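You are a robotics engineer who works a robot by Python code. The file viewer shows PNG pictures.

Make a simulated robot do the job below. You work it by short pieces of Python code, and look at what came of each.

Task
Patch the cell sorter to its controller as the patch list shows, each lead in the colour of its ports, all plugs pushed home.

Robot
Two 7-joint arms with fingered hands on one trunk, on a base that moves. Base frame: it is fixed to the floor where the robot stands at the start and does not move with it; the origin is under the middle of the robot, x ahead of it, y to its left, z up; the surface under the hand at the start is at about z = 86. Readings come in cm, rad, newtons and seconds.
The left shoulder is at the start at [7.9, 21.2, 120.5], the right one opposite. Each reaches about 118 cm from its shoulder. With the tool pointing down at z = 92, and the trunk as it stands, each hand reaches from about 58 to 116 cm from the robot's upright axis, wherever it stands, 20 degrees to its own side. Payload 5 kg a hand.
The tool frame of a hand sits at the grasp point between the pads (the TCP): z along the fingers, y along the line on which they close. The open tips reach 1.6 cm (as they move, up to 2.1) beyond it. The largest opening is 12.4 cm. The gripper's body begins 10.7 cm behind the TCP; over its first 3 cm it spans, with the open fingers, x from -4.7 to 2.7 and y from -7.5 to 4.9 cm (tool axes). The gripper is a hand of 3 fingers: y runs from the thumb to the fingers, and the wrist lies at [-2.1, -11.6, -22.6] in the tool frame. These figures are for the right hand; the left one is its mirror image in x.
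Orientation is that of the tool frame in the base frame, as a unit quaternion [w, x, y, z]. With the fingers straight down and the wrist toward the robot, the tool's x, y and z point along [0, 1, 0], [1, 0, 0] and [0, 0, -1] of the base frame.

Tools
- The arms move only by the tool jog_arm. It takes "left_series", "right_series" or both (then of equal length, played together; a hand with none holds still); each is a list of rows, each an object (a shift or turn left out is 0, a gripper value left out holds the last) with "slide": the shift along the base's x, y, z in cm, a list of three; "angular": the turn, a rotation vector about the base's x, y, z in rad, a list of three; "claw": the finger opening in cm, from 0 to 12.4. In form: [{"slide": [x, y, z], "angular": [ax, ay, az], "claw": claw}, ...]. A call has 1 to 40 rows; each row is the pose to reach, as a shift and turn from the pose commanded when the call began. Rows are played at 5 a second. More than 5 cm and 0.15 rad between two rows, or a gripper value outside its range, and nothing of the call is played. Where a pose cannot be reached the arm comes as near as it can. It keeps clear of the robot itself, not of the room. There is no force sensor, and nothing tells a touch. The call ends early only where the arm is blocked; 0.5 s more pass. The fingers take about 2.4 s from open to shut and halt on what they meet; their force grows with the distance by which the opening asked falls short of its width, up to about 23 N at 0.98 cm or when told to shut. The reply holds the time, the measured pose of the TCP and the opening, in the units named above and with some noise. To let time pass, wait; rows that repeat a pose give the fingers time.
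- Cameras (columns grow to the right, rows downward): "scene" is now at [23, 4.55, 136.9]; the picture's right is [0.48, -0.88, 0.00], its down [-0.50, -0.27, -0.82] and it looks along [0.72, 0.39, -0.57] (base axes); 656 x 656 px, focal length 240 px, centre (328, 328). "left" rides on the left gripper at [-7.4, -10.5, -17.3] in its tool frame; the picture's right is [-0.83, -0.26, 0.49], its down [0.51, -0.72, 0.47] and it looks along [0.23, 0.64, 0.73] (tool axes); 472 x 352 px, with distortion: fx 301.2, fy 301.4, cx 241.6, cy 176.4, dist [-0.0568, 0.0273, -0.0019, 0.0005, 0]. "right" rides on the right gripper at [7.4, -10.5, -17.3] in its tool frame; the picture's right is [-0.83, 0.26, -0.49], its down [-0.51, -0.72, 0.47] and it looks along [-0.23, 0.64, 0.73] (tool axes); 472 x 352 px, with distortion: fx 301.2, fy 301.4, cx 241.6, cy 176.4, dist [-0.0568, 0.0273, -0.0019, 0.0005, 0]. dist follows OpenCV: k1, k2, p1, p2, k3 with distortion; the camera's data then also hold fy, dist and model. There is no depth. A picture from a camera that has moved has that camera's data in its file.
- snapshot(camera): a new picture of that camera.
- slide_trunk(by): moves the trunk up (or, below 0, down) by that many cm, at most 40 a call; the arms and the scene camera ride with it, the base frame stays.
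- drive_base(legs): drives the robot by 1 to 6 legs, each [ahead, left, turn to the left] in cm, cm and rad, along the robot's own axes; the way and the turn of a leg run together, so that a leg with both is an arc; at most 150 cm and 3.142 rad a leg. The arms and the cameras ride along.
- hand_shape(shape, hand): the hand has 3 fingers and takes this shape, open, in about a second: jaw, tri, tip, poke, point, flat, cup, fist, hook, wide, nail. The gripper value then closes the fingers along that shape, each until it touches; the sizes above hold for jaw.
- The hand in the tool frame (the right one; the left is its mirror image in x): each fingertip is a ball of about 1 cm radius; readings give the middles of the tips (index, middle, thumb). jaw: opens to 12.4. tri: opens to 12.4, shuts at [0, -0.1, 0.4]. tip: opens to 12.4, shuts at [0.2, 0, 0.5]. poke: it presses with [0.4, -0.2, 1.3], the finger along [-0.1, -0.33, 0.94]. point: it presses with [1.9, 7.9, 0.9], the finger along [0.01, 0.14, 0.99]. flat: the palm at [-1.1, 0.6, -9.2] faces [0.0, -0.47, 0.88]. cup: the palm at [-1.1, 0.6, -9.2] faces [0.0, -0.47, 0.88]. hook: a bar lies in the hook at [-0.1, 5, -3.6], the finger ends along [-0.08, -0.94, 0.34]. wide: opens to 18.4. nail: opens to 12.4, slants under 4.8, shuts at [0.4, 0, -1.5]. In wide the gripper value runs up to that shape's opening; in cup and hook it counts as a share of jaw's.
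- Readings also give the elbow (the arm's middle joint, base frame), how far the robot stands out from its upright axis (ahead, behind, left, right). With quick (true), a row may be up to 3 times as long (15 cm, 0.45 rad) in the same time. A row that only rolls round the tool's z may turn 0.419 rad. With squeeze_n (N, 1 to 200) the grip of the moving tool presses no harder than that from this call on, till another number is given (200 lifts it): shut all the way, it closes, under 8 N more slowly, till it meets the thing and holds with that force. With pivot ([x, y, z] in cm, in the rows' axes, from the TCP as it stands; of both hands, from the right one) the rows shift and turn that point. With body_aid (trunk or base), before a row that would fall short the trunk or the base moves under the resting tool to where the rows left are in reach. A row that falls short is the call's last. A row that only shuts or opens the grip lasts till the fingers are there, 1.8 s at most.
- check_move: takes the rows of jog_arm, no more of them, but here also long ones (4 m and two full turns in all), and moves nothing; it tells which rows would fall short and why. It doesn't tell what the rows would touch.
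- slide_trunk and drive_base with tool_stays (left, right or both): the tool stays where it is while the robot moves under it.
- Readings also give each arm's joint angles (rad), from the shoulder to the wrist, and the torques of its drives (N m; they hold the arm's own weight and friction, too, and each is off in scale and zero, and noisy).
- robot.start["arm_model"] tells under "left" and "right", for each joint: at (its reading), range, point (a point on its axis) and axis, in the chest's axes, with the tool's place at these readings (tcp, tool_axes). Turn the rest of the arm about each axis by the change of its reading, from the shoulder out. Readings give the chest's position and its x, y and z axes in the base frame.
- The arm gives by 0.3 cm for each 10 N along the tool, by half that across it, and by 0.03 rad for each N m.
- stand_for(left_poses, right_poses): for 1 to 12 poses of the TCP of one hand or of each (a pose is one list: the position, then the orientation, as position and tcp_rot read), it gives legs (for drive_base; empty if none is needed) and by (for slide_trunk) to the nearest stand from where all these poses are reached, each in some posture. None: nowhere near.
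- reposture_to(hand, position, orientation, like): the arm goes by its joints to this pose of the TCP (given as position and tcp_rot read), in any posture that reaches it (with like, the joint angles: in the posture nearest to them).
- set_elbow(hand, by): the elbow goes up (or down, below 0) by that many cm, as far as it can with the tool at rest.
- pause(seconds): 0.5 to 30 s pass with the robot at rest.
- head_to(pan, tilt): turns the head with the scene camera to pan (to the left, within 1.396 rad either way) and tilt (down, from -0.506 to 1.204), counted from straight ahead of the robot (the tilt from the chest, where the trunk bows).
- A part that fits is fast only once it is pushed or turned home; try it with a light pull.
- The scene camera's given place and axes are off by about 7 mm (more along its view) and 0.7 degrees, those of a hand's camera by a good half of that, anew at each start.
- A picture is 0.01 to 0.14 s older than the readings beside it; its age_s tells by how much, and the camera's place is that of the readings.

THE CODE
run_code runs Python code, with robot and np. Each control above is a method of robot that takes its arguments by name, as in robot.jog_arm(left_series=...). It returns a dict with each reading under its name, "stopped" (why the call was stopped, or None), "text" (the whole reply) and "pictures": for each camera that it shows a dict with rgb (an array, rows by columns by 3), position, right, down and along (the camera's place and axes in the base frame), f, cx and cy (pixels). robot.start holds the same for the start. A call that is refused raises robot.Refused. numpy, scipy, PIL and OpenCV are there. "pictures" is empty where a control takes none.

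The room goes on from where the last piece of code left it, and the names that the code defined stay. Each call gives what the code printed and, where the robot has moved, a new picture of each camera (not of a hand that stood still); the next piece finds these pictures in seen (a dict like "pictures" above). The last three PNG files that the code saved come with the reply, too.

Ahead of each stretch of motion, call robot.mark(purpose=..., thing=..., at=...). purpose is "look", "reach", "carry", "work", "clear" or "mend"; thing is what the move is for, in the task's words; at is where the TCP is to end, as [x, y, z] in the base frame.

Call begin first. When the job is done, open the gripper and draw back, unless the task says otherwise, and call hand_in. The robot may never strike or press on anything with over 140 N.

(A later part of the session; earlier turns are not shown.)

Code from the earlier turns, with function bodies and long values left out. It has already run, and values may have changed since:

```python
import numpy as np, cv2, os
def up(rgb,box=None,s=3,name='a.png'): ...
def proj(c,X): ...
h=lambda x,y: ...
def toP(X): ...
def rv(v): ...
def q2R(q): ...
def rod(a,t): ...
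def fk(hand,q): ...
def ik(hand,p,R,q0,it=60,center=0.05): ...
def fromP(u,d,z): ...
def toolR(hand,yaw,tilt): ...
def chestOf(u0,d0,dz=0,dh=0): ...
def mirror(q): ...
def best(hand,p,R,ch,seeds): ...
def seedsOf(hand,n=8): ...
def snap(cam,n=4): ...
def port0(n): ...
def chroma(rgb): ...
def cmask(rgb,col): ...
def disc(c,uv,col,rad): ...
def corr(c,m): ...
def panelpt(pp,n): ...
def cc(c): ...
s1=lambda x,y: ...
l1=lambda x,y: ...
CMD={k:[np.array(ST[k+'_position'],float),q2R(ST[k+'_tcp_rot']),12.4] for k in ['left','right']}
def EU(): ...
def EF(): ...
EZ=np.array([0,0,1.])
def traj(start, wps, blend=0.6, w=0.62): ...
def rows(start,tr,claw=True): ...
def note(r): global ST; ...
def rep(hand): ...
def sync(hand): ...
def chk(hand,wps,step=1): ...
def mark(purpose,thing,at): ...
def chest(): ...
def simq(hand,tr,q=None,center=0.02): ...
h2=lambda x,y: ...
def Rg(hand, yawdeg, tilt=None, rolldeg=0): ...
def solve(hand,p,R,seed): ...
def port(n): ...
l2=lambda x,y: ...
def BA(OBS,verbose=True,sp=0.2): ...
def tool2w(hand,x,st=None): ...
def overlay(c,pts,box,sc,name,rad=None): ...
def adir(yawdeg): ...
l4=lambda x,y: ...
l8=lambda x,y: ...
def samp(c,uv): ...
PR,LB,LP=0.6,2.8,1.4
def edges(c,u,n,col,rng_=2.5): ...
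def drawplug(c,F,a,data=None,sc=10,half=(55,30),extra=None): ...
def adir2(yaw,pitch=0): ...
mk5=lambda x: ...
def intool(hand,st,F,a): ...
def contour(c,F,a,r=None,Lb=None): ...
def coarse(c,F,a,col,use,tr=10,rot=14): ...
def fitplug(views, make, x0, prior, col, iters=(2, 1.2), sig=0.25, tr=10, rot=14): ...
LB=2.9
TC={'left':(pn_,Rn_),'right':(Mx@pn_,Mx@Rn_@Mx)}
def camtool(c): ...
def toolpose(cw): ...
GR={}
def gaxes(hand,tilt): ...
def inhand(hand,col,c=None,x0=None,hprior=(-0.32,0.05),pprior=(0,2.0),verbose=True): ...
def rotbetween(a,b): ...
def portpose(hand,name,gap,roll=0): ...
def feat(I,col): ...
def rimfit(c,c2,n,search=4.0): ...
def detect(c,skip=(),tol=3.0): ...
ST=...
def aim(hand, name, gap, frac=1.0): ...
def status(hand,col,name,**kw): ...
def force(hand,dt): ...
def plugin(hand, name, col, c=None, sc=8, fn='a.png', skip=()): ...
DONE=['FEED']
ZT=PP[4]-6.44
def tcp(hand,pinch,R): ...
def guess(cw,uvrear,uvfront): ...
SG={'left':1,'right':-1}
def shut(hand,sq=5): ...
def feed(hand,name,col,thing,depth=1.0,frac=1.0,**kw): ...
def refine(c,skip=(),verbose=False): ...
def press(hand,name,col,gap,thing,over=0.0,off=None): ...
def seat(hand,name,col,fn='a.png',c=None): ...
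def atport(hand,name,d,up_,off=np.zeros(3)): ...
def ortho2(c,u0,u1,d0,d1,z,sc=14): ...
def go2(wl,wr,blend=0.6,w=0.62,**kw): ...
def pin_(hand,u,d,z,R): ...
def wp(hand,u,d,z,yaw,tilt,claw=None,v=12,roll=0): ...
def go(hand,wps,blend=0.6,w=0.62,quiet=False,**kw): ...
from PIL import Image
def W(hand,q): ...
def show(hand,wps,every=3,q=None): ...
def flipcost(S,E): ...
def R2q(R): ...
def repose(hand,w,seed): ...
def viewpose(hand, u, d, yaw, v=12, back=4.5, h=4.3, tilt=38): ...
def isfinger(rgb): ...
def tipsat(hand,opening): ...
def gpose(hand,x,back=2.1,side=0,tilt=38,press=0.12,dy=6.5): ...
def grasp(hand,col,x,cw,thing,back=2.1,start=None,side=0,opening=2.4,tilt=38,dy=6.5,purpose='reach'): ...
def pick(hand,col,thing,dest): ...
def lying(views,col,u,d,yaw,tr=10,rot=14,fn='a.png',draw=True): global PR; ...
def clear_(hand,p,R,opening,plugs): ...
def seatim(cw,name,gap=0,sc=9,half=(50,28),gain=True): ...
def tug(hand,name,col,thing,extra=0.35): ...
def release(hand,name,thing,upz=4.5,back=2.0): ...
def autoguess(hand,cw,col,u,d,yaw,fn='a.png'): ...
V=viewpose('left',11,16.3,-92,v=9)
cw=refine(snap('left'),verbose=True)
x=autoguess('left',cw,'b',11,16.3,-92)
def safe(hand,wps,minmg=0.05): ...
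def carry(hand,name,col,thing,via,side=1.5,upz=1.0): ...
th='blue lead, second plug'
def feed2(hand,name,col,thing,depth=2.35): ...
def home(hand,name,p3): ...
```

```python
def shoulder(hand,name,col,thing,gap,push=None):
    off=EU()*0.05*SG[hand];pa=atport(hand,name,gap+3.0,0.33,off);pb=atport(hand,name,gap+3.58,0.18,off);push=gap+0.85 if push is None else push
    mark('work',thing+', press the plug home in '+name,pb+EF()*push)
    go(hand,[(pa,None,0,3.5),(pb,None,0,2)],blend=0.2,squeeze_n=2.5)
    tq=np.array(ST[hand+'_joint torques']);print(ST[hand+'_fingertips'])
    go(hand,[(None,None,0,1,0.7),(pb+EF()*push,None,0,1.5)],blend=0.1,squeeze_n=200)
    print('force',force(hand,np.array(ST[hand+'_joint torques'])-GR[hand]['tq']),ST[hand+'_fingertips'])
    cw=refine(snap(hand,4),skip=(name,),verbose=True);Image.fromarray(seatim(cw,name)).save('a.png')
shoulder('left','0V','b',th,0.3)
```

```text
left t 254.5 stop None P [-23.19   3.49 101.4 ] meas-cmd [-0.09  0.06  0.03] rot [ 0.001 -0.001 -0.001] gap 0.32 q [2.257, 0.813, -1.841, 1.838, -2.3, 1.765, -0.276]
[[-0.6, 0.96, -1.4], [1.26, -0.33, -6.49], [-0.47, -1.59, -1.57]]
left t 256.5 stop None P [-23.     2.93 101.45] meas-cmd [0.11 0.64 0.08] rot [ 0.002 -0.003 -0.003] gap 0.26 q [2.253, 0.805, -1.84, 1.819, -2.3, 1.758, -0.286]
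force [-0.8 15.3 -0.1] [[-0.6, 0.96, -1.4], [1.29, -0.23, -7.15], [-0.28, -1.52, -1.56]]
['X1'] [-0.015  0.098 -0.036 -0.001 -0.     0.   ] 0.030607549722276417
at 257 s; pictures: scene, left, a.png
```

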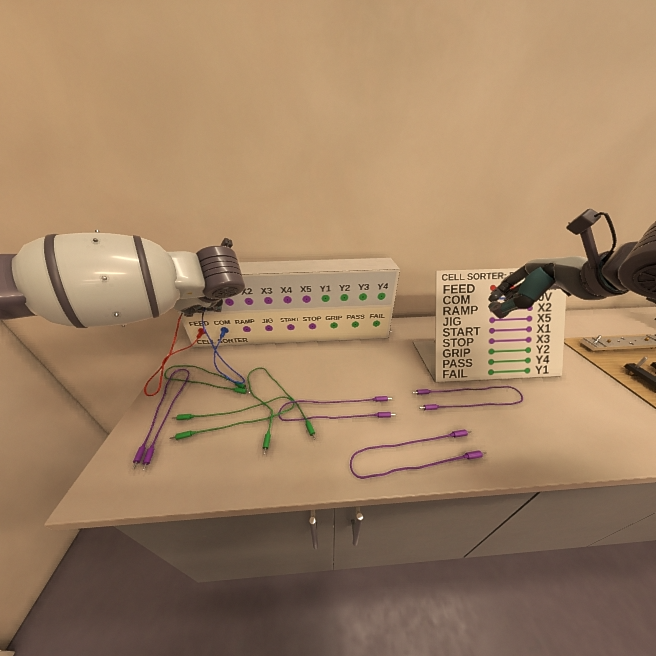

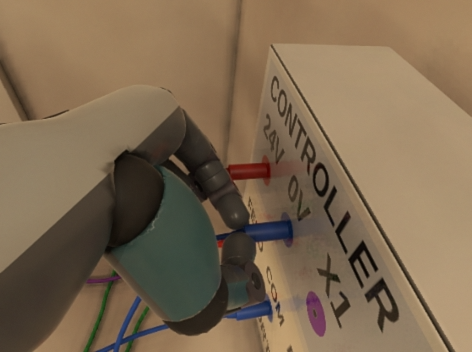

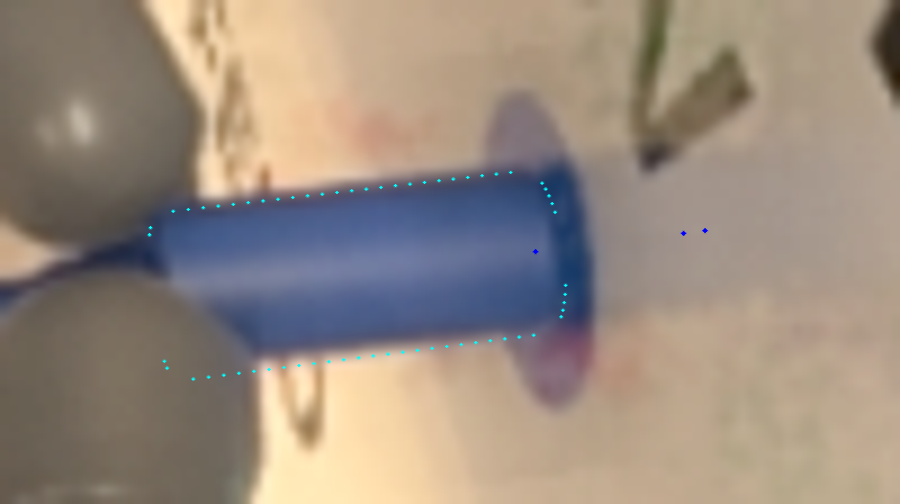

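```python
Image.fromarray(tug('left','0V','b','blue lead',0.45)).save('a.png')
cs=refine(snap('scene',5));Image.fromarray(ortho2(cs,-45,45,-2,50,ZT+0.3,14)).save('o.png');up(cs['rgb'],(120,290,340,480),5,'s.png')
```

```text
left t 257.8 stop None P [-23.08   3.24 101.36] meas-cmd [ 0.02 -0.13 -0.01] rot [ 0.002  0.001 -0.   ] gap 0.08 q [2.253, 0.812, -1.838, 1.834, -2.302, 1.766, -0.279]
pull force [-1.3 -2.7 -1.1]
['X1'] [-0.051  0.068 -0.016 -0.    -0.     0.   ] 0.022566047809846168
at 258 s; pictures: scene, left, a.png, o.png, s.png
```

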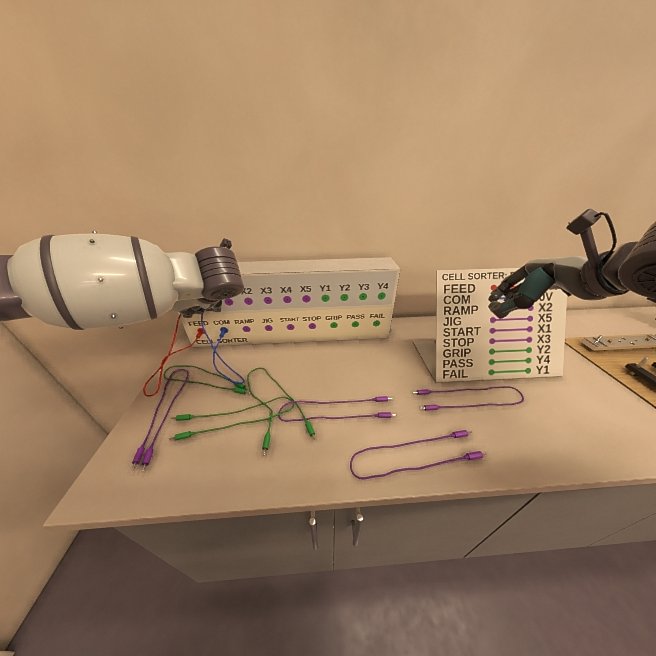

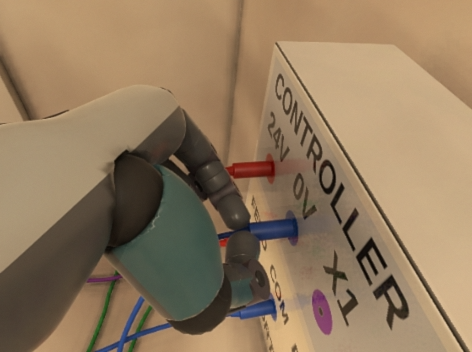

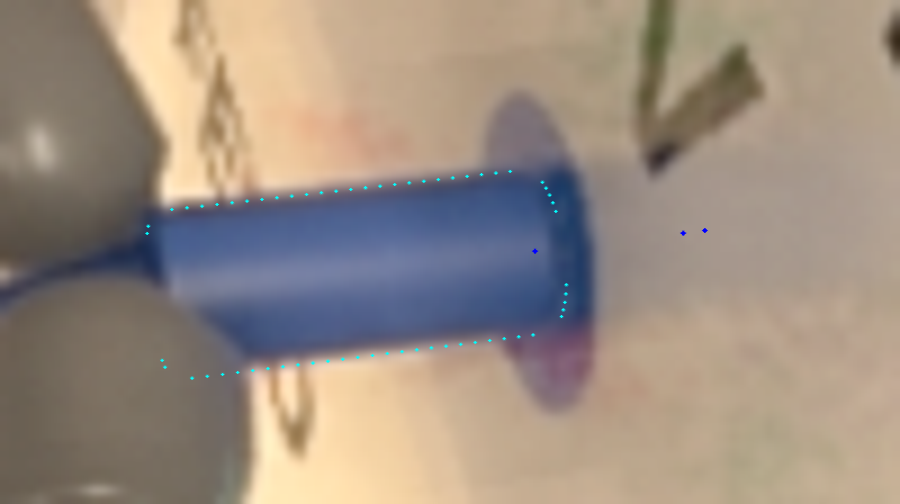

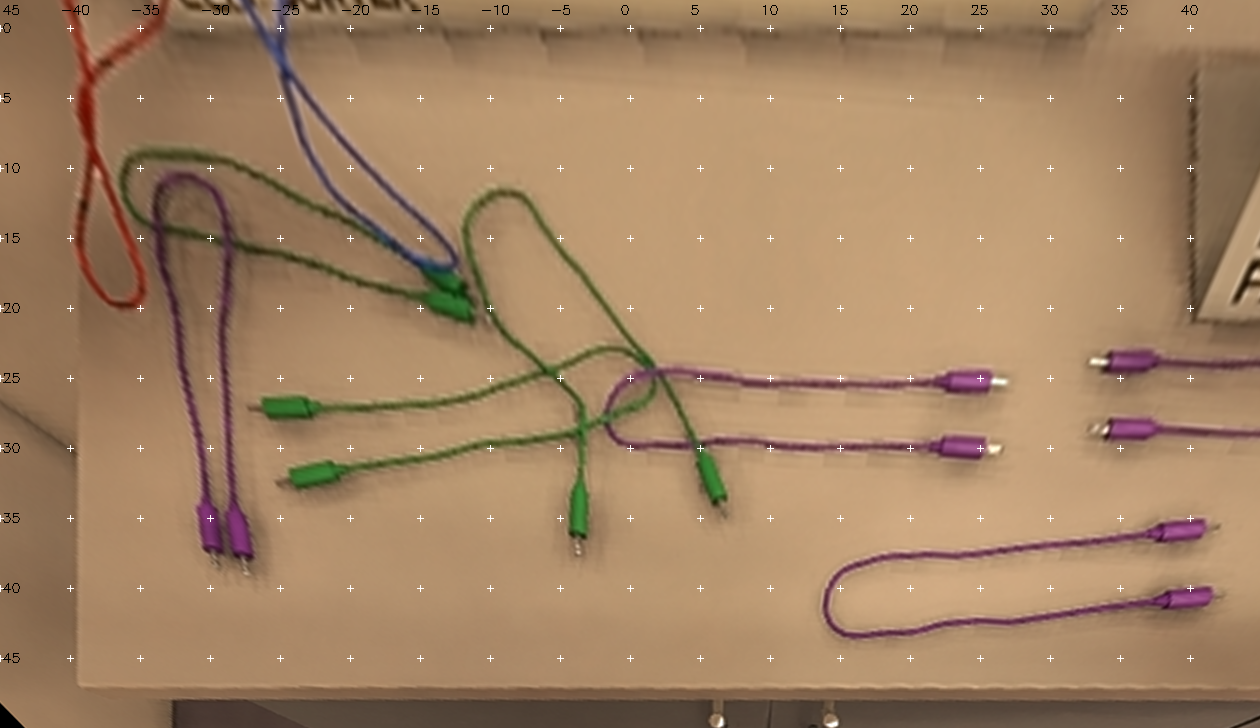

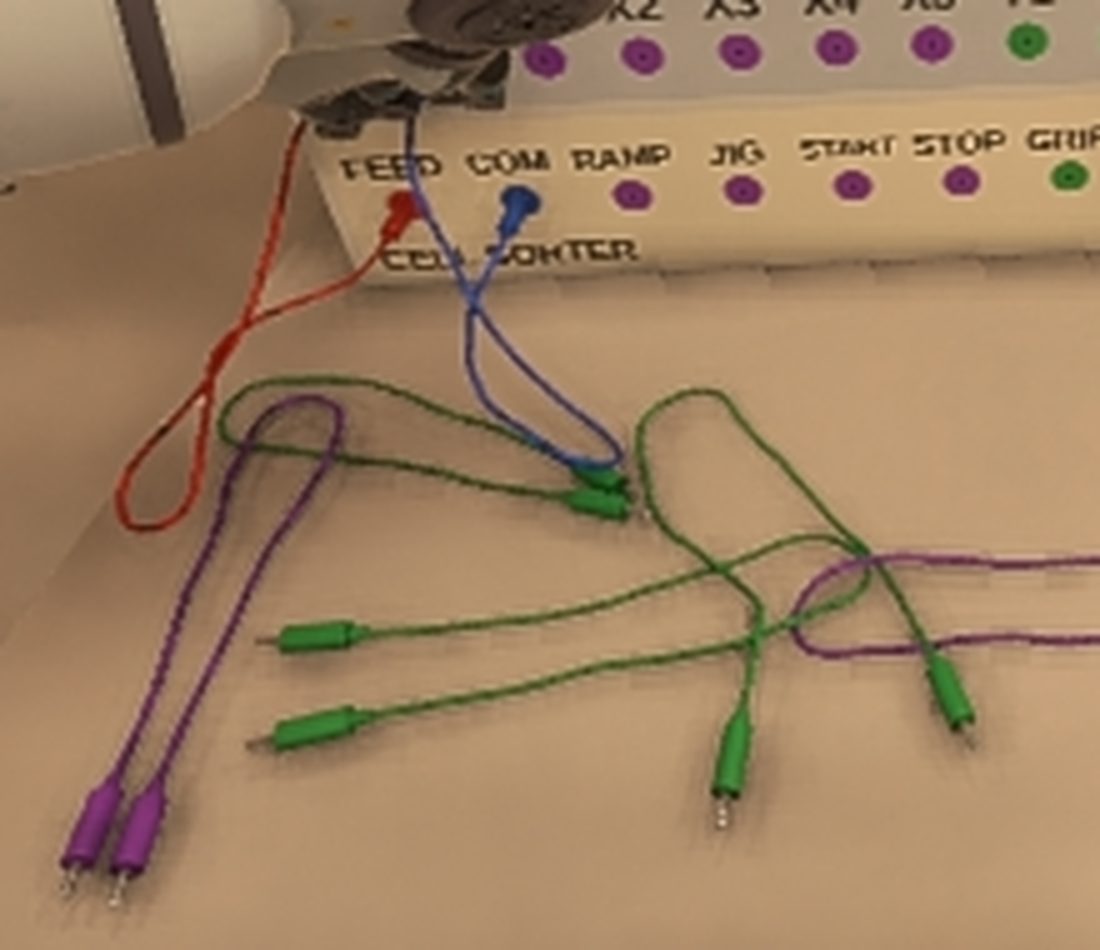

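```python
DONE.append('0V')
def turnpath(hand,a,b,n=None,v=14,claw=None,tiltmid=None):
    # a,b: (u,d,z,yaw,tilt) of the pinch; steps of at most 50 degrees
    n=n or max(1,int(np.ceil(abs(b[3]-a[3])/50)));o=[]
    for k in range(1,n+1):
        f=k/n;x=np.array(a)*(1-f)+np.array(b)*f
        if tiltmid is not None and k<n: x[4]=tiltmid
        o.append(wp(hand,*x,claw,v))
    return o
def simrep(hand,wps,start=None,q=None,every=6):
    tr=traj(start or CMD[hand],wps);o=simq(hand,tr,q)
    for i in list(range(0,len(tr),every))+[len(tr)-1]:
        q_,e,mg,pts=o[i];print('  ',i,toP(tr[i][0]).round(0),q_.round(2),'e',round(e,1),'elb',toP(pts[3]).round(0),'wr',toP(pts[5]).round(0))
    return tr[-1],o[-1][0]
print('right via -90')
simrep('right',turnpath('right',(46,21,111,55,35),(-3.5,30,100,-130,30),tiltmid=15)+[wp('right',-3.5,34.5,87,-186.5,38)]);
print('right via +90')
simrep('right',turnpath('right',(46,21,111,55,35),(-3.5,30,100,130,30))+[wp('right',-3.5,34.5,87,173.5,38)]);
print('left via +90')
simrep('left',turnpath('left',(-23,8,106,5,38),(-3.5,30,100,130,30),tiltmid=15)+[wp('left',-3.5,34.5,87,186.5,38)]);
print('left via -90')
simrep('left',turnpath('left',(-23,8,106,5,38),(-3.5,30,100,-130,30))+[wp('left',-3.5,34.5,87,-173.5,38)]);
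```

```text
right via -90
   0 [ 46.  21. 110.] [ 1.58  1.51 -0.88  2.24 -2.05  1.09 -1.49] e 0.0 elb [ 76.  74. 120.] wr [ 51.  39. 127.]
   6 [ 37.  23. 107.] [ 2.09  1.07 -1.38  2.28 -2.12  1.96 -0.77] e 0.0 elb [ 69.  54. 121.] wr [ 30.  35. 128.]
   12 [ 26.  25. 105.] [ 2.59  0.57 -2.03  2.03 -1.42  1.92  0.18] e 0.0 elb [ 52.  42. 139.] wr [ 12.  28. 126.]
   18 [ 15.  27. 102.] [ 2.49  0.32 -2.01  1.73 -0.94  1.86  0.84] e 0.0 elb [ 41.  37. 137.] wr [  2.  20. 124.]
   24 [  4.  29. 100.] [ 2.32  0.21 -1.89  1.5  -0.7   1.75  1.52] e 0.0 elb [ 36.  33. 130.] wr [ -3.  15. 120.]
   30 [-3. 31. 96.] [ 2.16  0.22 -1.83  1.45 -0.63  1.47  2.15] e 0.0 elb [ 36.  32. 123.] wr [ -2.  13. 114.]
   36 [-4. 35. 87.] [ 2.09  0.44 -1.95  1.72 -0.65  0.86  2.56] e 0.0 elb [ 47.  35. 119.] wr [  9.  20. 103.]
   38 [-4. 35. 86.] [ 2.12  0.45 -2.02  1.75 -0.6   0.75  2.57] e 0.0 elb [ 47.  35. 120.] wr [ 10.  21. 102.]
right via +90
   0 [ 46.  21. 110.] [ 1.58  1.52 -0.88  2.23 -2.03  1.05 -1.53] e 0.0 elb [ 76.  75. 120.] wr [ 51.  39. 127.]
   6 [ 31.  24. 107.] [ 1.58  1.34 -0.93  2.31 -2.    1.03 -1.7 ] e 0.0 elb [ 75.  67. 116.] wr [ 43.  38. 124.]
   12 [ 15.  27. 103.] [ 1.66  1.06 -1.08  2.3  -1.96  1.02 -1.92] e 0.0 elb [ 69.  56. 111.] wr [ 31.  35. 121.]
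   18 [-1. 30. 99.] [ 1.78  0.74 -1.29  2.16 -1.87  0.95 -2.17] e 0.0 elb [ 59.  44. 110.] wr [ 17.  32. 118.]
   24 [-4. 34. 89.] [ 1.5   0.52 -1.16  1.85 -1.41  1.17 -3.  ] e 3.4 elb [50. 43. 98.] wr [ 12.  23. 106.]
   27 [-4. 35. 86.] [ 1.27  0.35 -0.89  1.75 -1.51  1.51 -3.  ] e 9.2 elb [43. 47. 89.] wr [ 10.  21. 102.]
left via +90
   0 [-23.   4. 101.] [ 2.29  0.8  -1.88  1.83 -2.26  1.76 -0.25] e 0.0 elb [-45.  44. 126.] wr [-10.  18. 118.]
   6 [-18.  13. 102.] [ 2.48  0.59 -2.06  1.69 -1.52  1.93  0.18] e 0.0 elb [-37.  40. 135.] wr [ -3.  14. 123.]
   12 [-12.  21. 101.] [ 2.45  0.53 -2.06  1.61 -0.99  1.91  0.84] e 0.0 elb [-35.  38. 134.] wr [ -2.  11. 122.]
   18 [-6. 28. 99.] [ 2.3   0.56 -1.92  1.63 -0.76  1.78  1.62] e 0.0 elb [-36.  37. 128.] wr [ -1.  12. 118.]
   24 [-4. 33. 92.] [ 2.1   0.74 -1.81  1.72 -0.73  1.45  2.19] e 0.0 elb [-43.  41. 120.] wr [ -9.  15. 110.]
   30 [-3. 35. 86.] [ 1.94  0.93 -1.78  1.85 -0.81  1.08  2.5 ] e 0.0 elb [-49.  48. 115.] wr [-17.  21. 102.]
   30 [-3. 35. 86.] [ 1.94  0.93 -1.78  1.85 -0.81  1.08  2.5 ] e 0.0 elb [-49.  48. 115.] wr [-17.  21. 102.]
left via -90
   0 [-23.   4. 101.] [ 2.28  0.82 -1.87  1.85 -2.29  1.74 -0.27] e 0.0 elb [-46.  44. 126.] wr [-11.  18. 118.]
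   6 [-17.  13. 102.] [ 2.19  1.09 -1.71  2.22 -2.43  1.44 -0.72] e 0.0 elb [-54.  54. 123.] wr [-16.  32. 119.]
   12 [-11.  21. 101.] [ 1.92  1.27 -1.44  2.3  -2.23  0.96 -1.45] e 0.0 elb [-58.  61. 118.] wr [-22.  36. 119.]
   18 [-5. 28. 99.] [ 1.82  1.22 -1.34  2.22 -1.6   0.79 -2.45] e 0.0 elb [-57.  60. 116.] wr [-22.  32. 117.]
   24 [-3. 33. 90.] [ 1.11  0.78 -0.57  1.97 -1.39  1.48 -3.  ] e 7.8 elb [-46.  57.  93.] wr [-19.  24. 108.]
   28 [-3. 35. 86.] [ 0.98  0.49 -0.37  1.84 -1.5   1.91 -3.  ] e 15.0 elb [-35.  57.  84.] wr [-16.  21. 102.]
at 258 s; pictures: none, as the robot has not moved
```

```python
Wl=release('left','0V','blue lead')+[wp('left',-24,15,110,-20,38,2.4,12)]
if safe('left',Wl): go('left',Wl,blend=0.3)
cl=refine(snap('left',3),verbose=True);up(cl['rgb'],None,2,'l.png')
V=viewpose('right',-3.5,34.5,-180,v=9)
Wr=[wp('right',36,24,109,5,25,2.4,16),wp('right',23,27,106,-45,16,2.4,16),wp('right',10,29,103,-95,16,2.4,16),wp('right',-1,30,98,-145,28,2.4,16),V]
o=show('right',Wr,5);safe('right',Wr)
```

```text
13 rows; every row is in reach
left fingertips at the last pose, as now bent (base frame): [[70.3, 74.3, 109.9], [65.2, 73.3, 113.3], [69.9, 71.9, 110.1]]
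sim: err 0.0 margin 0.25 |q2| range 0.8 1.16 elbow z min 124 q end [ 2.26  1.16 -1.66  2.24 -2.36  1.62 -0.63]
left t 261.8 stop None P [-23.8   14.39 108.47] meas-cmd [ 0.01  0.05 -0.06] rot [ 0.004 -0.001  0.007] gap 2.36 q [2.365, 1.145, -1.794, 2.238, -2.354, 1.59, -0.583]
['X1', 'X2', 'RAMP'] [ 0.007 -0.088  0.053  0.001 -0.    -0.   ] 0.05705674098635427
0 [ 46.  21. 110.] [ 1.57  1.51 -0.89  2.24 -2.06  1.08 -1.49] e 0.0 mg 0.28 elb [ 76.  74. 120.] wr [ 51.  39. 127.]
5 [ 40.  23. 108.] [ 1.85  1.2  -1.13  2.36 -2.28  1.83 -0.87] e 0.0 mg 0.16 elb [ 72.  60. 118.] wr [ 35.  39. 127.]
10 [ 32.  25. 106.] [ 2.54  0.77 -1.95  2.2  -1.71  1.97  0.04] e 0.0 mg 0.03 elb [ 60.  47. 136.] wr [ 19.  33. 127.]
15 [ 23.  27. 104.] [ 2.56  0.47 -2.05  1.92 -1.14  1.9   0.59] e 0.0 mg 0.11 elb [ 48.  40. 140.] wr [  9.  25. 125.]
20 [ 14.  28. 102.] [ 2.43  0.35 -1.96  1.69 -0.83  1.82  1.14] e 0.0 mg 0.19 elb [ 43.  36. 135.] wr [  4.  18. 123.]
25 [ 6. 30. 99.] [ 2.26  0.31 -1.85  1.55 -0.7   1.66  1.7 ] e 0.0 mg 0.35 elb [ 41.  34. 128.] wr [  2.  14. 119.]
30 [-1. 30. 96.] [ 2.15  0.32 -1.8   1.52 -0.68  1.38  2.2 ] e 0.0 mg 0.62 elb [ 41.  34. 123.] wr [  3.  13. 114.]
35 [-3. 31. 90.] [ 2.1   0.43 -1.89  1.62 -0.63  0.96  2.55] e 0.0 mg 0.46 elb [ 46.  35. 120.] wr [  9.  16. 107.]
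37 [-4. 31. 89.] [ 2.12  0.44 -1.95  1.64 -0.58  0.87  2.57] e 0.0 mg 0.44 elb [ 47.  35. 121.] wr [ 10.  17. 105.]
38 rows; right hand would fall short: row 28, 29, 30, 31, 32, 33, 34 (row 28: joint 3, 5 at its end (1 is at the shoulder); short by 0.1 cm and 0.925 rad; another posture of the arm reaches the last pose; with body_aid the robot looks for a place from which the rows are in reach)
right fingertips at the last pose, as now bent (base frame): [[60.9, 51.4, 90.4], [65.4, 49.6, 92.7], [62.1, 47.2, 90.5]]
sim: err 0.21 margin 0.0 |q2| range 0.3 1.51 elbow z min 117 q end [ 2.12  0.44 -1.95  1.64 -0.58  0.87  2.57]
at 262 s; pictures: scene, left, l.png
```

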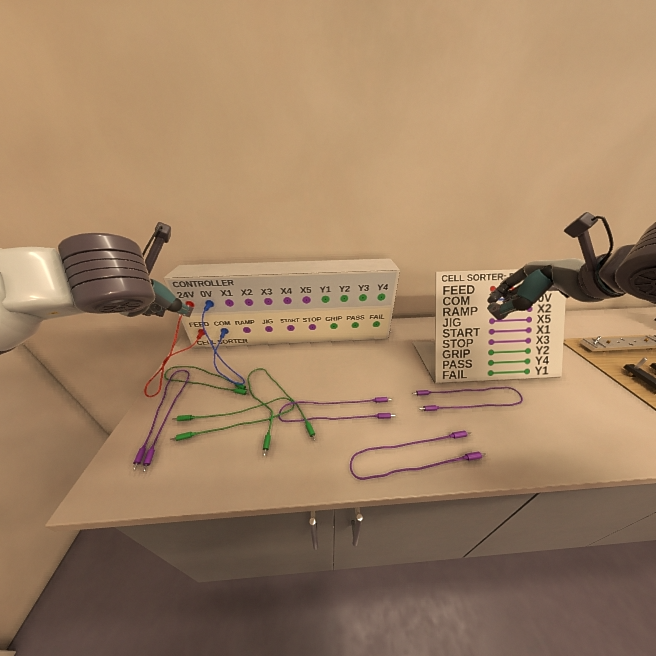

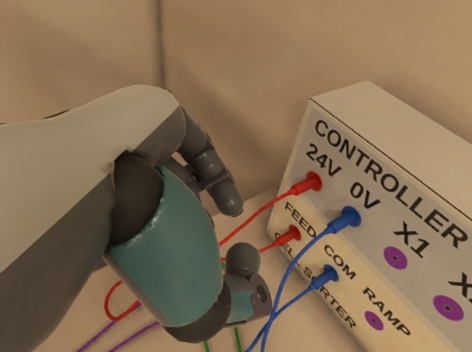

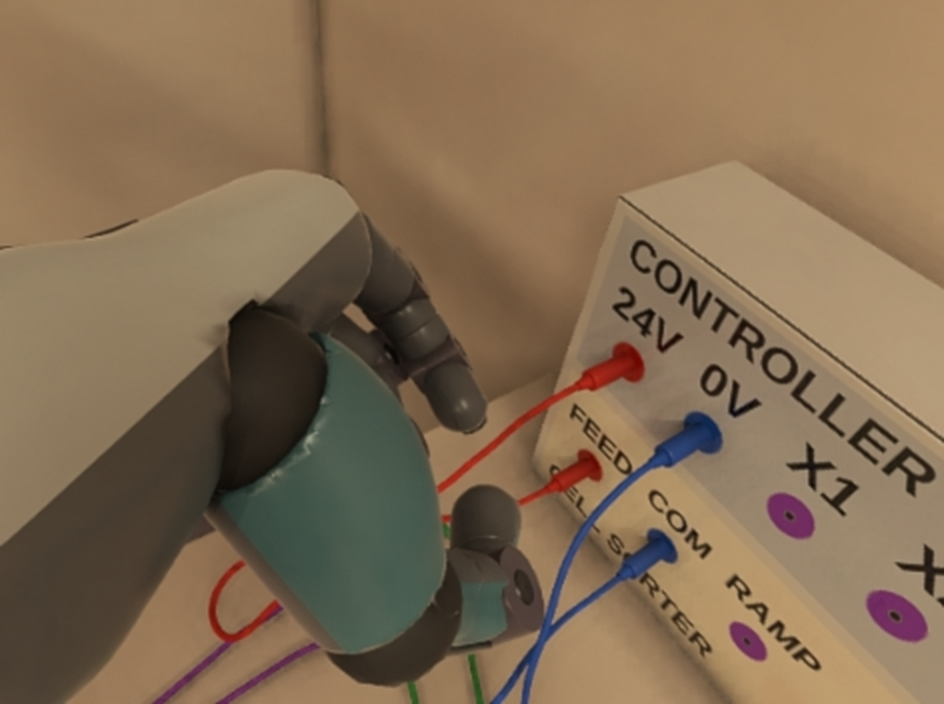

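```python
def chkq(hand,wps):
    tr=traj(CMD[hand],wps);k=int(np.ceil(len(tr)/40));t=tr[k-1::k]
    if len(tr)%k: t=t+[tr[-1]]
    r=robot.check_move(**{hand+'_series':rows(CMD[hand],t[:40] if len(t)<=40 else t[1:],False)});return len(tr),r['text'].split('\n')[0][:170]
opts={
'low':[(33,24,104,30,25),(20,25,97,-10,20),(10,27,95,-55,12),(3,29,95,-100,12),(-2,30,94,-145,25)],
'vert':[(35,24,107,20,10),(22,26,101,-25,0),(10,28,98,-70,0),(3,29,97,-115,8),(-2,30,94,-155,25)],
'left':[(30,22,107,50,30),(14,22,102,25,20),(3,24,98,-20,12),(-2,27,96,-65,8),(-3,29,95,-110,12),(-3.5,30,93,-155,28)],
'near':[(33,20,106,30,20),(20,19,100,-10,10),(10,21,97,-55,5),(3,25,96,-100,5),(-2,29,94,-145,22)]}
for k,v in opts.items():
    Wr=[wp('right',*a,2.4,16) for a in v]+[V];o=simq('right',traj(CMD['right'],Wr));Q=np.array([a[0] for a in o])
    print(k,chkq('right',Wr),'q6max',Q[:,5].max().round(2),'q5',Q[:,4].min().round(2),'wrist dmin',min(toP(a[3][5])[1] for a in o).round(0))
```

```text
low (40, 'right hand would fall short: row 30, 31, 32, 33, 34, 35, 36 (row 30: joint 3, 5 at its end (1 is at the shoulder); short by 0.1 cm and 0.733 rad; another posture of the a') q6max 1.96 q5 -2.36 wrist dmin 14.0
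vert (40, 'right hand would fall short: row 29, 30, 31, 32, 33, 34, 35, 36 (row 29: joint 3, 5 at its end (1 is at the shoulder); short by 0.2 cm and 0.75 rad; another posture of th') q6max 1.99 q5 -2.19 wrist dmin 15.0
left (45, 'right hand would fall short: row 18, 19, 20, 21 (row 18: joint 3, 5 at its end (1 is at the shoulder); short by 0.2 cm and 0.471 rad; another posture of the arm reaches t') q6max 1.85 q5 -2.35 wrist dmin 14.0
near (40, 'right hand would fall short: row 29, 30, 31, 32, 33, 34, 35, 36 (row 29: joint 3, 5 at its end (1 is at the shoulder); short by 0.1 cm and 0.75 rad; another posture of th') q6max 1.93 q5 -2.29 wrist dmin 13.0
at 262 s; pictures: scene
```

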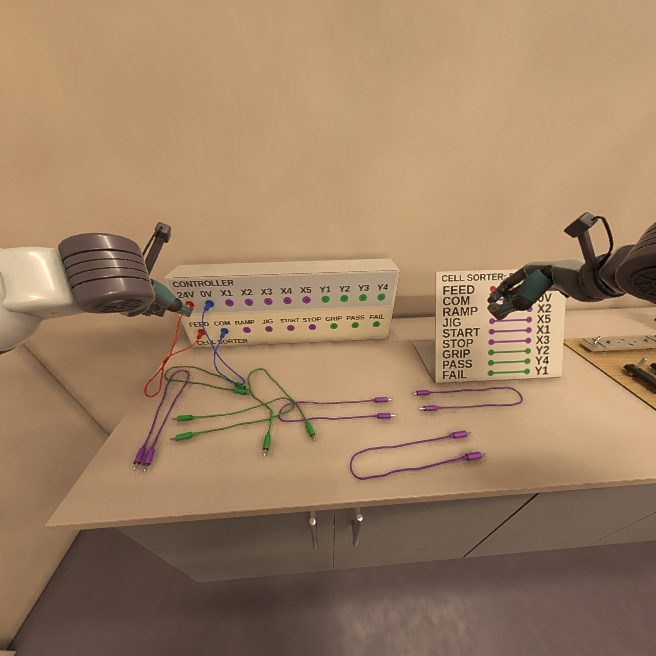

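```python
Wr=[wp('right',*a,2.4,16) for a in opts['low']]+[V];tr=traj(CMD['right'],Wr);o=simq('right',tr,center=0.0)
for i in range(0,len(tr),4): print(i,o[i][0].round(2),round(o[i][1],1),toP(o[i][3][3]).round(0))
def jpath(hand,w,seed,n=9):
    pc,Rc=chest();q0=np.array(ST[hand+'_joint angles']);q1,e,mg,pts=ik(hand,Rc.T@(w[0]-pc),Rc.T@w[1],seed,it=40,center=0.0);print('q1',q1.round(2),'e',round(e,2))
    for f in np.linspace(0,1,n):
        q=q0+(q1-q0)*f;a,b,R=W(hand,q);t=pc+Rc@fk(hand,q)[0];print('   tcp',a.round(0),'elbow',b[3].round(0),'wrist',b[5].round(0),'cam',toP(t+R@TC[hand][0]).round(0))
jpath('right',wp('right',0,30,101,-150,28),[2.15,0.35,-1.8,1.52,-0.68,1.38,2.2])
jpath('right',wp('right',12,27,103,-70,15),[2.4,0.35,-1.95,1.7,-0.85,1.8,1.1])
```

```text
0 [ 1.57  1.51 -0.89  2.24 -2.06  1.08 -1.49] 0.0 [ 76.  74. 120.]
4 [ 1.61  1.2  -0.96  2.39 -2.35  1.67 -1.07] 0.0 [ 73.  62. 113.]
8 [ 2.06  0.83 -1.58  2.31 -2.18  2.01 -0.34] 2.1 [ 62.  45. 120.]
12 [ 2.25  0.48 -1.87  2.05 -1.68  2.01  0.32] 0.0 [ 48.  36. 127.]
16 [ 2.19  0.33 -1.81  1.8  -1.33  2.    0.7 ] 0.0 [ 42.  34. 125.]
20 [ 2.13  0.27 -1.76  1.63 -1.09  1.91  1.08] 0.0 [ 39.  33. 122.]
24 [ 2.11  0.27 -1.73  1.55 -0.94  1.73  1.46] 0.0 [ 39.  33. 121.]
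28 [ 2.09  0.28 -1.74  1.51 -0.83  1.55  1.84] 0.0 [ 39.  33. 120.]
32 [ 2.08  0.32 -1.77  1.52 -0.76  1.33  2.21] 0.0 [ 41.  34. 120.]
36 [ 2.04  0.42 -1.81  1.6  -0.71  1.05  2.53] 0.0 [ 46.  35. 118.]
q1 [ 2.2   0.36 -1.78  1.56 -0.66  1.39  2.24] e 0.0
   tcp [ 46.  21. 110.] elbow [ 76.  75. 120.] wrist [ 52.  39. 127.] cam [ 43.  32. 128.]
   tcp [ 39.  18. 107.] elbow [ 75.  69. 118.] wrist [ 49.  34. 125.] cam [ 44.  24. 127.]
   tcp [ 33.  15. 105.] elbow [ 73.  62. 116.] wrist [ 45.  29. 123.] cam [ 44.  18. 123.]
   tcp [ 26.  14. 102.] elbow [ 70.  56. 115.] wrist [ 39.  24. 121.] cam [ 41.  14. 117.]
   tcp [20. 14. 99.] elbow [ 66.  50. 116.] wrist [ 33.  20. 120.] cam [ 37.  13. 112.]
   tcp [14. 17. 97.] elbow [ 61.  44. 117.] wrist [ 26.  17. 119.] cam [ 31.  15. 110.]
   tcp [ 9. 21. 96.] elbow [ 55.  40. 119.] wrist [ 18.  15. 119.] cam [ 25.  19. 110.]
   tcp [ 4. 26. 97.] elbow [ 49.  36. 122.] wrist [ 11.  14. 118.] cam [ 17.  22. 114.]
   tcp [ 0. 30. 99.] elbow [ 43.  34. 125.] wrist [  4.  14. 118.] cam [  8.  24. 118.]
q1 [ 2.41  0.3  -1.94  1.67 -0.91  1.86  1.  ] e 0.0
   tcp [ 46.  21. 110.] elbow [ 76.  75. 120.] wrist [ 52.  39. 127.] cam [ 43.  32. 128.]
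   tcp [ 39.  19. 106.] elbow [ 75.  68. 118.] wrist [ 48.  34. 125.] cam [ 42.  25. 127.]
   tcp [ 32.  18. 103.] elbow [ 73.  61. 116.] wrist [ 43.  29. 124.] cam [ 39.  19. 124.]
   tcp [ 26.  17. 101.] elbow [ 69.  54. 117.] wrist [ 37.  25. 123.] cam [ 34.  15. 121.]
   tcp [20. 19. 99.] elbow [ 65.  48. 118.] wrist [ 29.  22. 122.] cam [ 29.  12. 118.]
   tcp [15. 21. 98.] elbow [ 59.  43. 121.] wrist [ 22.  20. 122.] cam [ 24.  12. 116.]
   tcp [13. 23. 97.] elbow [ 53.  39. 125.] wrist [ 14.  19. 122.] cam [ 19.  13. 115.]
   tcp [12. 25. 99.] elbow [ 47.  36. 130.] wrist [  7.  19. 123.] cam [ 15.  14. 117.]
   tcp [ 12.  27. 101.] elbow [ 40.  35. 134.] wrist [  1.  19. 123.] cam [ 11.  16. 120.]
at 262 s; pictures: none, as the robot has not moved
```

```python
V=viewpose('right',-3.5,34.5,-180,v=9);th='green lead for FAIL, first plug'
mark('reach',th,V[0])
r=repose('right',wp('right',0,30,101,-150,28),[2.15,0.35,-1.8,1.52,-0.68,1.38,2.2])
if safe('right',[V]):
    go('right',[V]);cw=refine(snap('right'),verbose=True);up(cw['rgb'],None,2,'l.png')
    x=autoguess('right',cw,'g',-3.5,34.5,-180)
```

```text
right t 267.7 stop None P [ 0.2  30.41 99.45] meas-cmd [0.02 0.02 0.01] rot [ 0.001  0.001 -0.002] gap 2.21 q [2.182, 0.363, -1.749, 1.56, -0.684, 1.403, 2.257]
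10 rows; every row is in reach
right fingertips at the last pose, as now bent (base frame): [[61.0, 51.5, 90.5], [65.4, 49.7, 92.7], [62.1, 47.2, 90.6]]
sim: err 0.0 margin 0.43 |q2| range 0.36 0.44 elbow z min 121 q end [ 2.13  0.44 -1.96  1.65 -0.57  0.87  2.56]
right t 270.1 stop None P [-3.58 30.66 88.87] meas-cmd [ 0.04 -0.02 -0.18] rot [-0.003 -0.001 -0.002] gap 2.21 q [2.077, 0.459, -1.873, 1.651, -0.672, 0.904, 2.634]
front face u,d,yaw [  -3.57   36.45 -181.41] sd [0.01 0.01 0.27] rms 0.27 n [62] edge excess px [0.23 0.24]
at 270 s; pictures: scene, right, l.png, a.png
```

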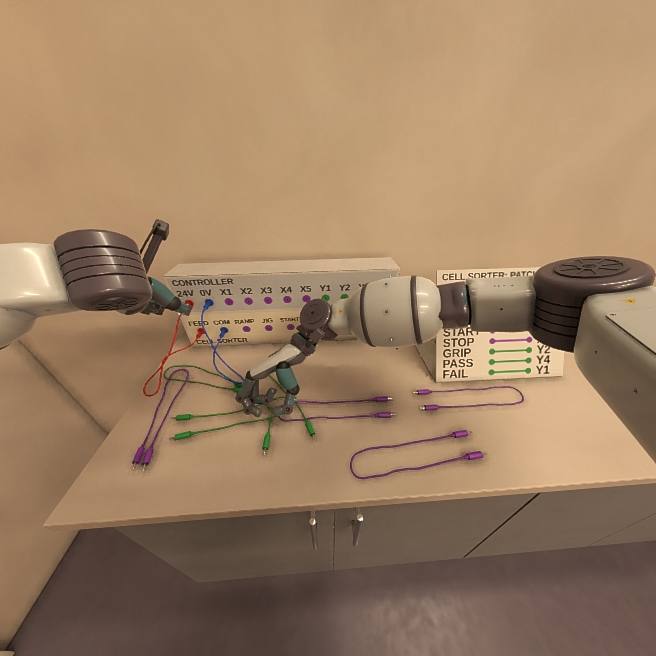

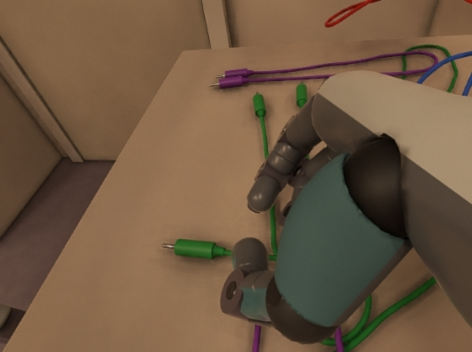

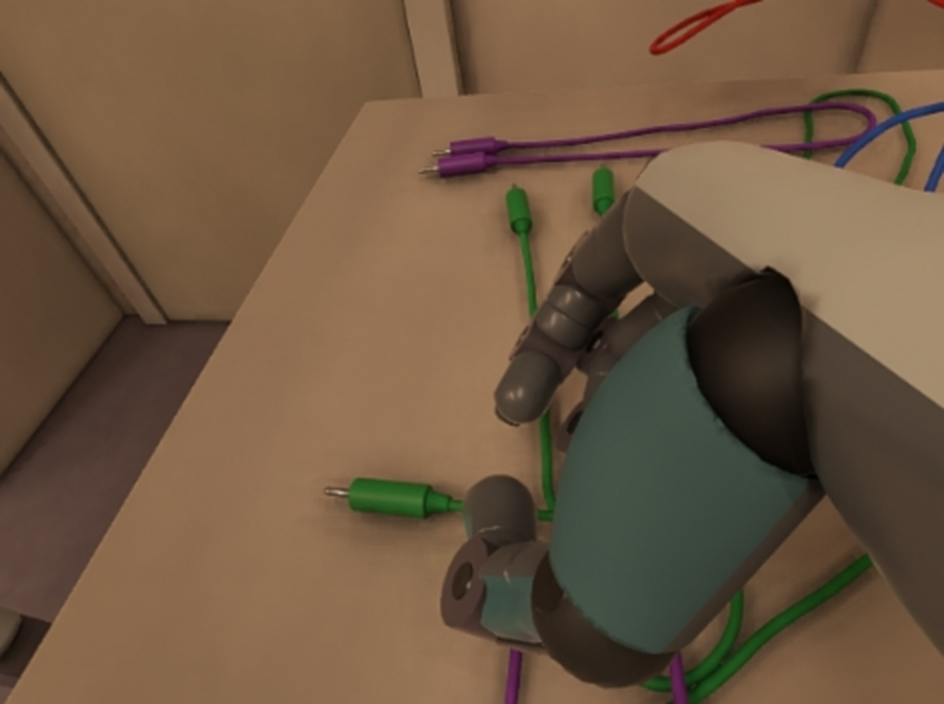

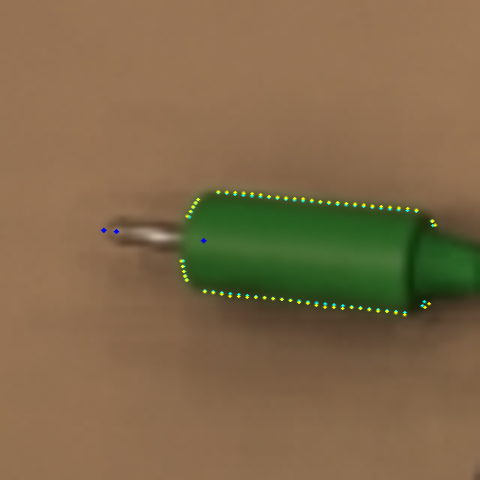

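```python
def tipsim(hand,c,box,sc=7):
    ct=camtool(c);im=np.array(Image.fromarray(c['rgb']).crop(box).resize(((box[2]-box[0])*sc,(box[3]-box[1])*sc),Image.BICUBIC))
    for t in np.array(ST[hand+'_fingertips'])[[0,2]]:
        v=t-ct['position'];v/=np.linalg.norm(v);e1=np.cross(v,[0,0,1]);e1/=np.linalg.norm(e1);e2=np.cross(v,e1)
        for a in np.linspace(0,6.28,40):
            q=(proj(ct,t+np.cos(a)*e1+np.sin(a)*e2)[0]+0.5-box[:2])*sc-0.5;cv2.circle(im,tuple(int(k) for k in q),1,(0,255,255),-1)
    return im
Image.fromarray(np.hstack([tipsim('right',cw,(215,170,295,290)),tipsim('left',cl,(195,170,275,290))])).save('a.png')
print(ST['right_fingertips'],ST['left_fingertips'],TC['right'][0],TC['left'][0])
```

```text
[[0.54, 2.2, -1.41], [-1.29, -0.36, -5.72], [0.28, -2.24, -1.72]] [[-0.56, 2.28, -1.27], [1.26, -0.54, -5.7], [-0.23, -2.3, -1.72]] [  7.365 -10.414 -17.354] [ -7.365 -10.414 -17.354]
at 270 s; pictures: a.png
```

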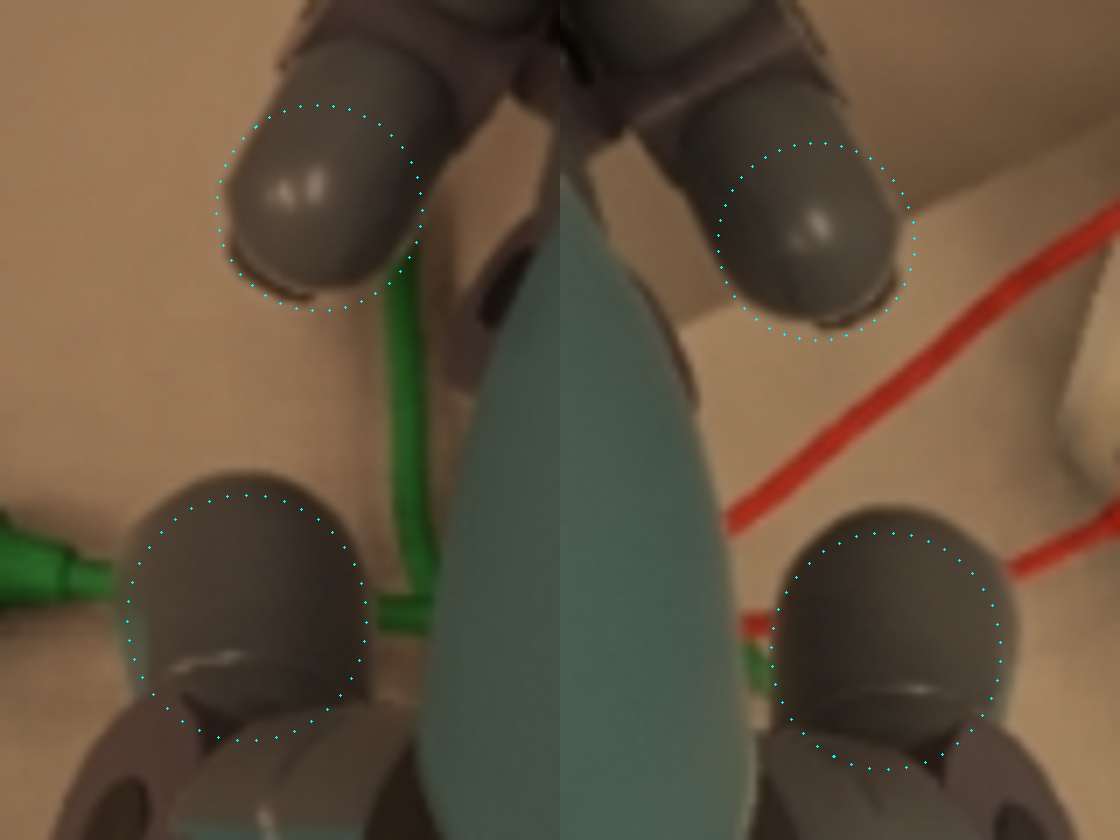

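```python
if grasp('right','g',x,cw,th,back=2.3,opening=2.3): pick('right','g',th,'FAIL')
```

```text
right t 271.8 stop None P [-3.67 34.76 85.66] meas-cmd [ 0.05 -0.07  0.15] rot [-0.001 -0.003  0.003] gap 2.24 q [2.054, 0.482, -1.92, 1.754, -0.723, 0.787, 2.667]
off [-0.03  0.07  0.03] dz 0.15 [[0.54, 2.2, -1.41], [-1.29, -0.36, -5.72], [0.28, -2.24, -1.72]]
shut: t 272.6 gap 1.06 [[0.48, 1.39, -1.4], [-1.29, -0.36, -5.72], [0.48, -1.69, -1.66]]
right t 273.8 stop None P [-3.74 34.88 87.64] meas-cmd [-0.02  0.04 -0.07] rot [-0.001 -0.003  0.003] gap 0.56 q [2.082, 0.489, -1.913, 1.772, -0.714, 0.796, 2.688]
in hand: ahead,y,up,yaw,pitch [ 2.07  0.07 -0.3  -8.47  0.23] sd [0.02 0.04 0.05 1.24 1.7 ] rms 0.13 n 26 tips [[0.57, 1.1, -1.38], [0.3, -1.53, -1.58]]
at 274 s; pictures: scene, right, a.png
```

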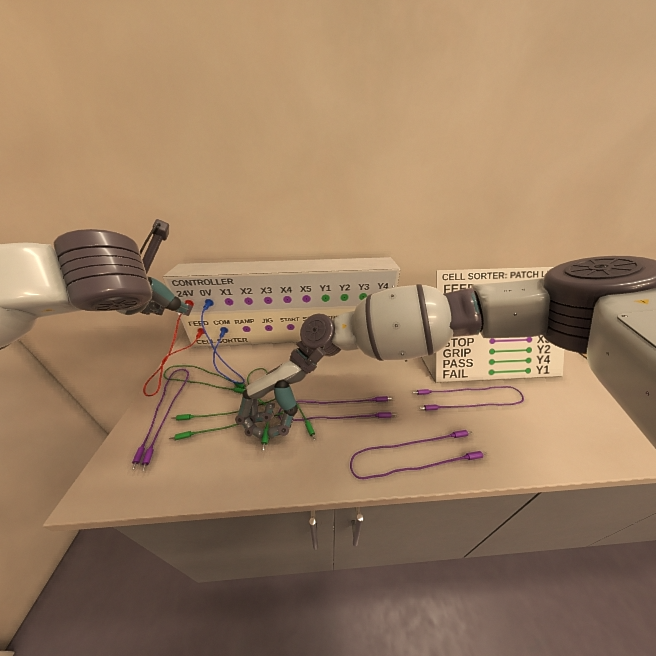

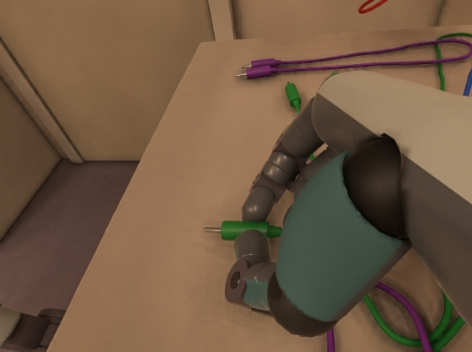

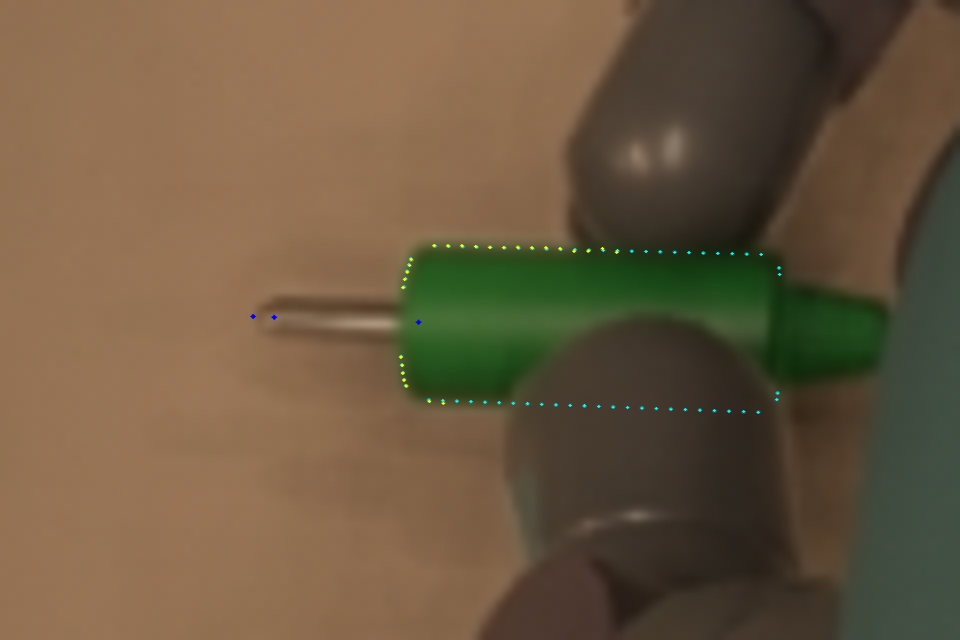

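```python
via=[wp('right',-1,31,96,-148,28,0,14),wp('right',8,27,101,-100,20,0,14),wp('right',18,21,101,-52,25,0,14)]
pI,RI=portpose('right','FAIL',1.2);o=show('right',via+[(pI-EF()*5+EZ-EU()*1.5,RI,0,14),(pI,None,0,5)],5)
g=carry('right','FAIL','g',th,via,side=-1.5)
```

```text
0 [-4. 35. 88.] [ 2.11  0.47 -1.95  1.76 -0.66  0.79  2.64] e 0.0 mg 0.36 elb [ 48.  36. 120.] wr [ 10.  21. 104.]
5 [-2. 32. 93.] [ 2.14  0.36 -1.85  1.59 -0.67  1.23  2.3 ] e 0.0 mg 0.7 elb [ 43.  34. 122.] wr [  4.  15. 111.]
10 [ 4. 29. 97.] [ 2.17  0.3  -1.77  1.5  -0.75  1.65  1.87] e 0.0 mg 0.36 elb [ 40.  33. 123.] wr [  1.  13. 116.]
15 [10. 26. 99.] [ 2.32  0.27 -1.9   1.53 -0.85  1.87  1.31] e 0.0 mg 0.14 elb [ 39.  34. 130.] wr [  0.  14. 120.]
20 [18. 21. 99.] [ 2.47  0.26 -2.1   1.66 -1.15  1.89  0.75] e 0.0 mg 0.12 elb [ 39.  36. 136.] wr [  2.  18. 119.]
25 [24. 13. 95.] [ 2.43  0.38 -2.18  1.83 -1.77  1.77  0.36] e 0.0 mg 0.23 elb [ 44.  36. 134.] wr [  8.  22. 112.]
30 [28.  6. 92.] [ 2.31  0.5  -2.12  1.8  -2.13  1.72  0.13] e 0.0 mg 0.29 elb [ 50.  37. 128.] wr [ 14.  20. 108.]
34 [28.  4. 92.] [ 2.27  0.5  -2.09  1.74 -2.16  1.71  0.08] e 0.0 mg 0.3 elb [ 50.  37. 127.] wr [ 14.  18. 108.]
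34 rows; every row is in reach
right fingertips at the last pose, as now bent (base frame): [[95.4, 25.5, 93.0], [90.7, 26.3, 95.9], [94.7, 28.1, 93.0]]
sim: err 0.0 margin 0.1 |q2| range 0.25 0.51 elbow z min 120 q end [ 2.27  0.5  -2.09  1.74 -2.16  1.71  0.08]
right t 281.1 stop None P [28.33  4.1  91.51] meas-cmd [ 0.1  -0.03 -0.  ] rot [-0.001  0.002  0.001] gap 0.43 q [2.377, 0.447, -2.232, 1.74, -2.065, 1.611, 0.136]
in hand: ahead,y,up,yaw,pitch [ 2.12  0.08 -0.32 -7.99  0.07] sd [0.02 0.04 0.05 1.35 1.8 ] rms 0.3 n 23 tips [[0.57, 1.1, -1.38], [0.3, -1.53, -1.58]]
['Y3', 'Y4', 'PASS', 'FAIL'] [ 0.037 -0.049 -0.021  0.     0.001 -0.   ] 0.11061922363188614
tip-port u,d,z [-0.04  1.1  -0.09] axis yaw,pitch [-0.6 -0.3] tool(cam)-cmd [-0.09 -0.05 -0.06]
at 281 s; pictures: scene, right, a.png
```

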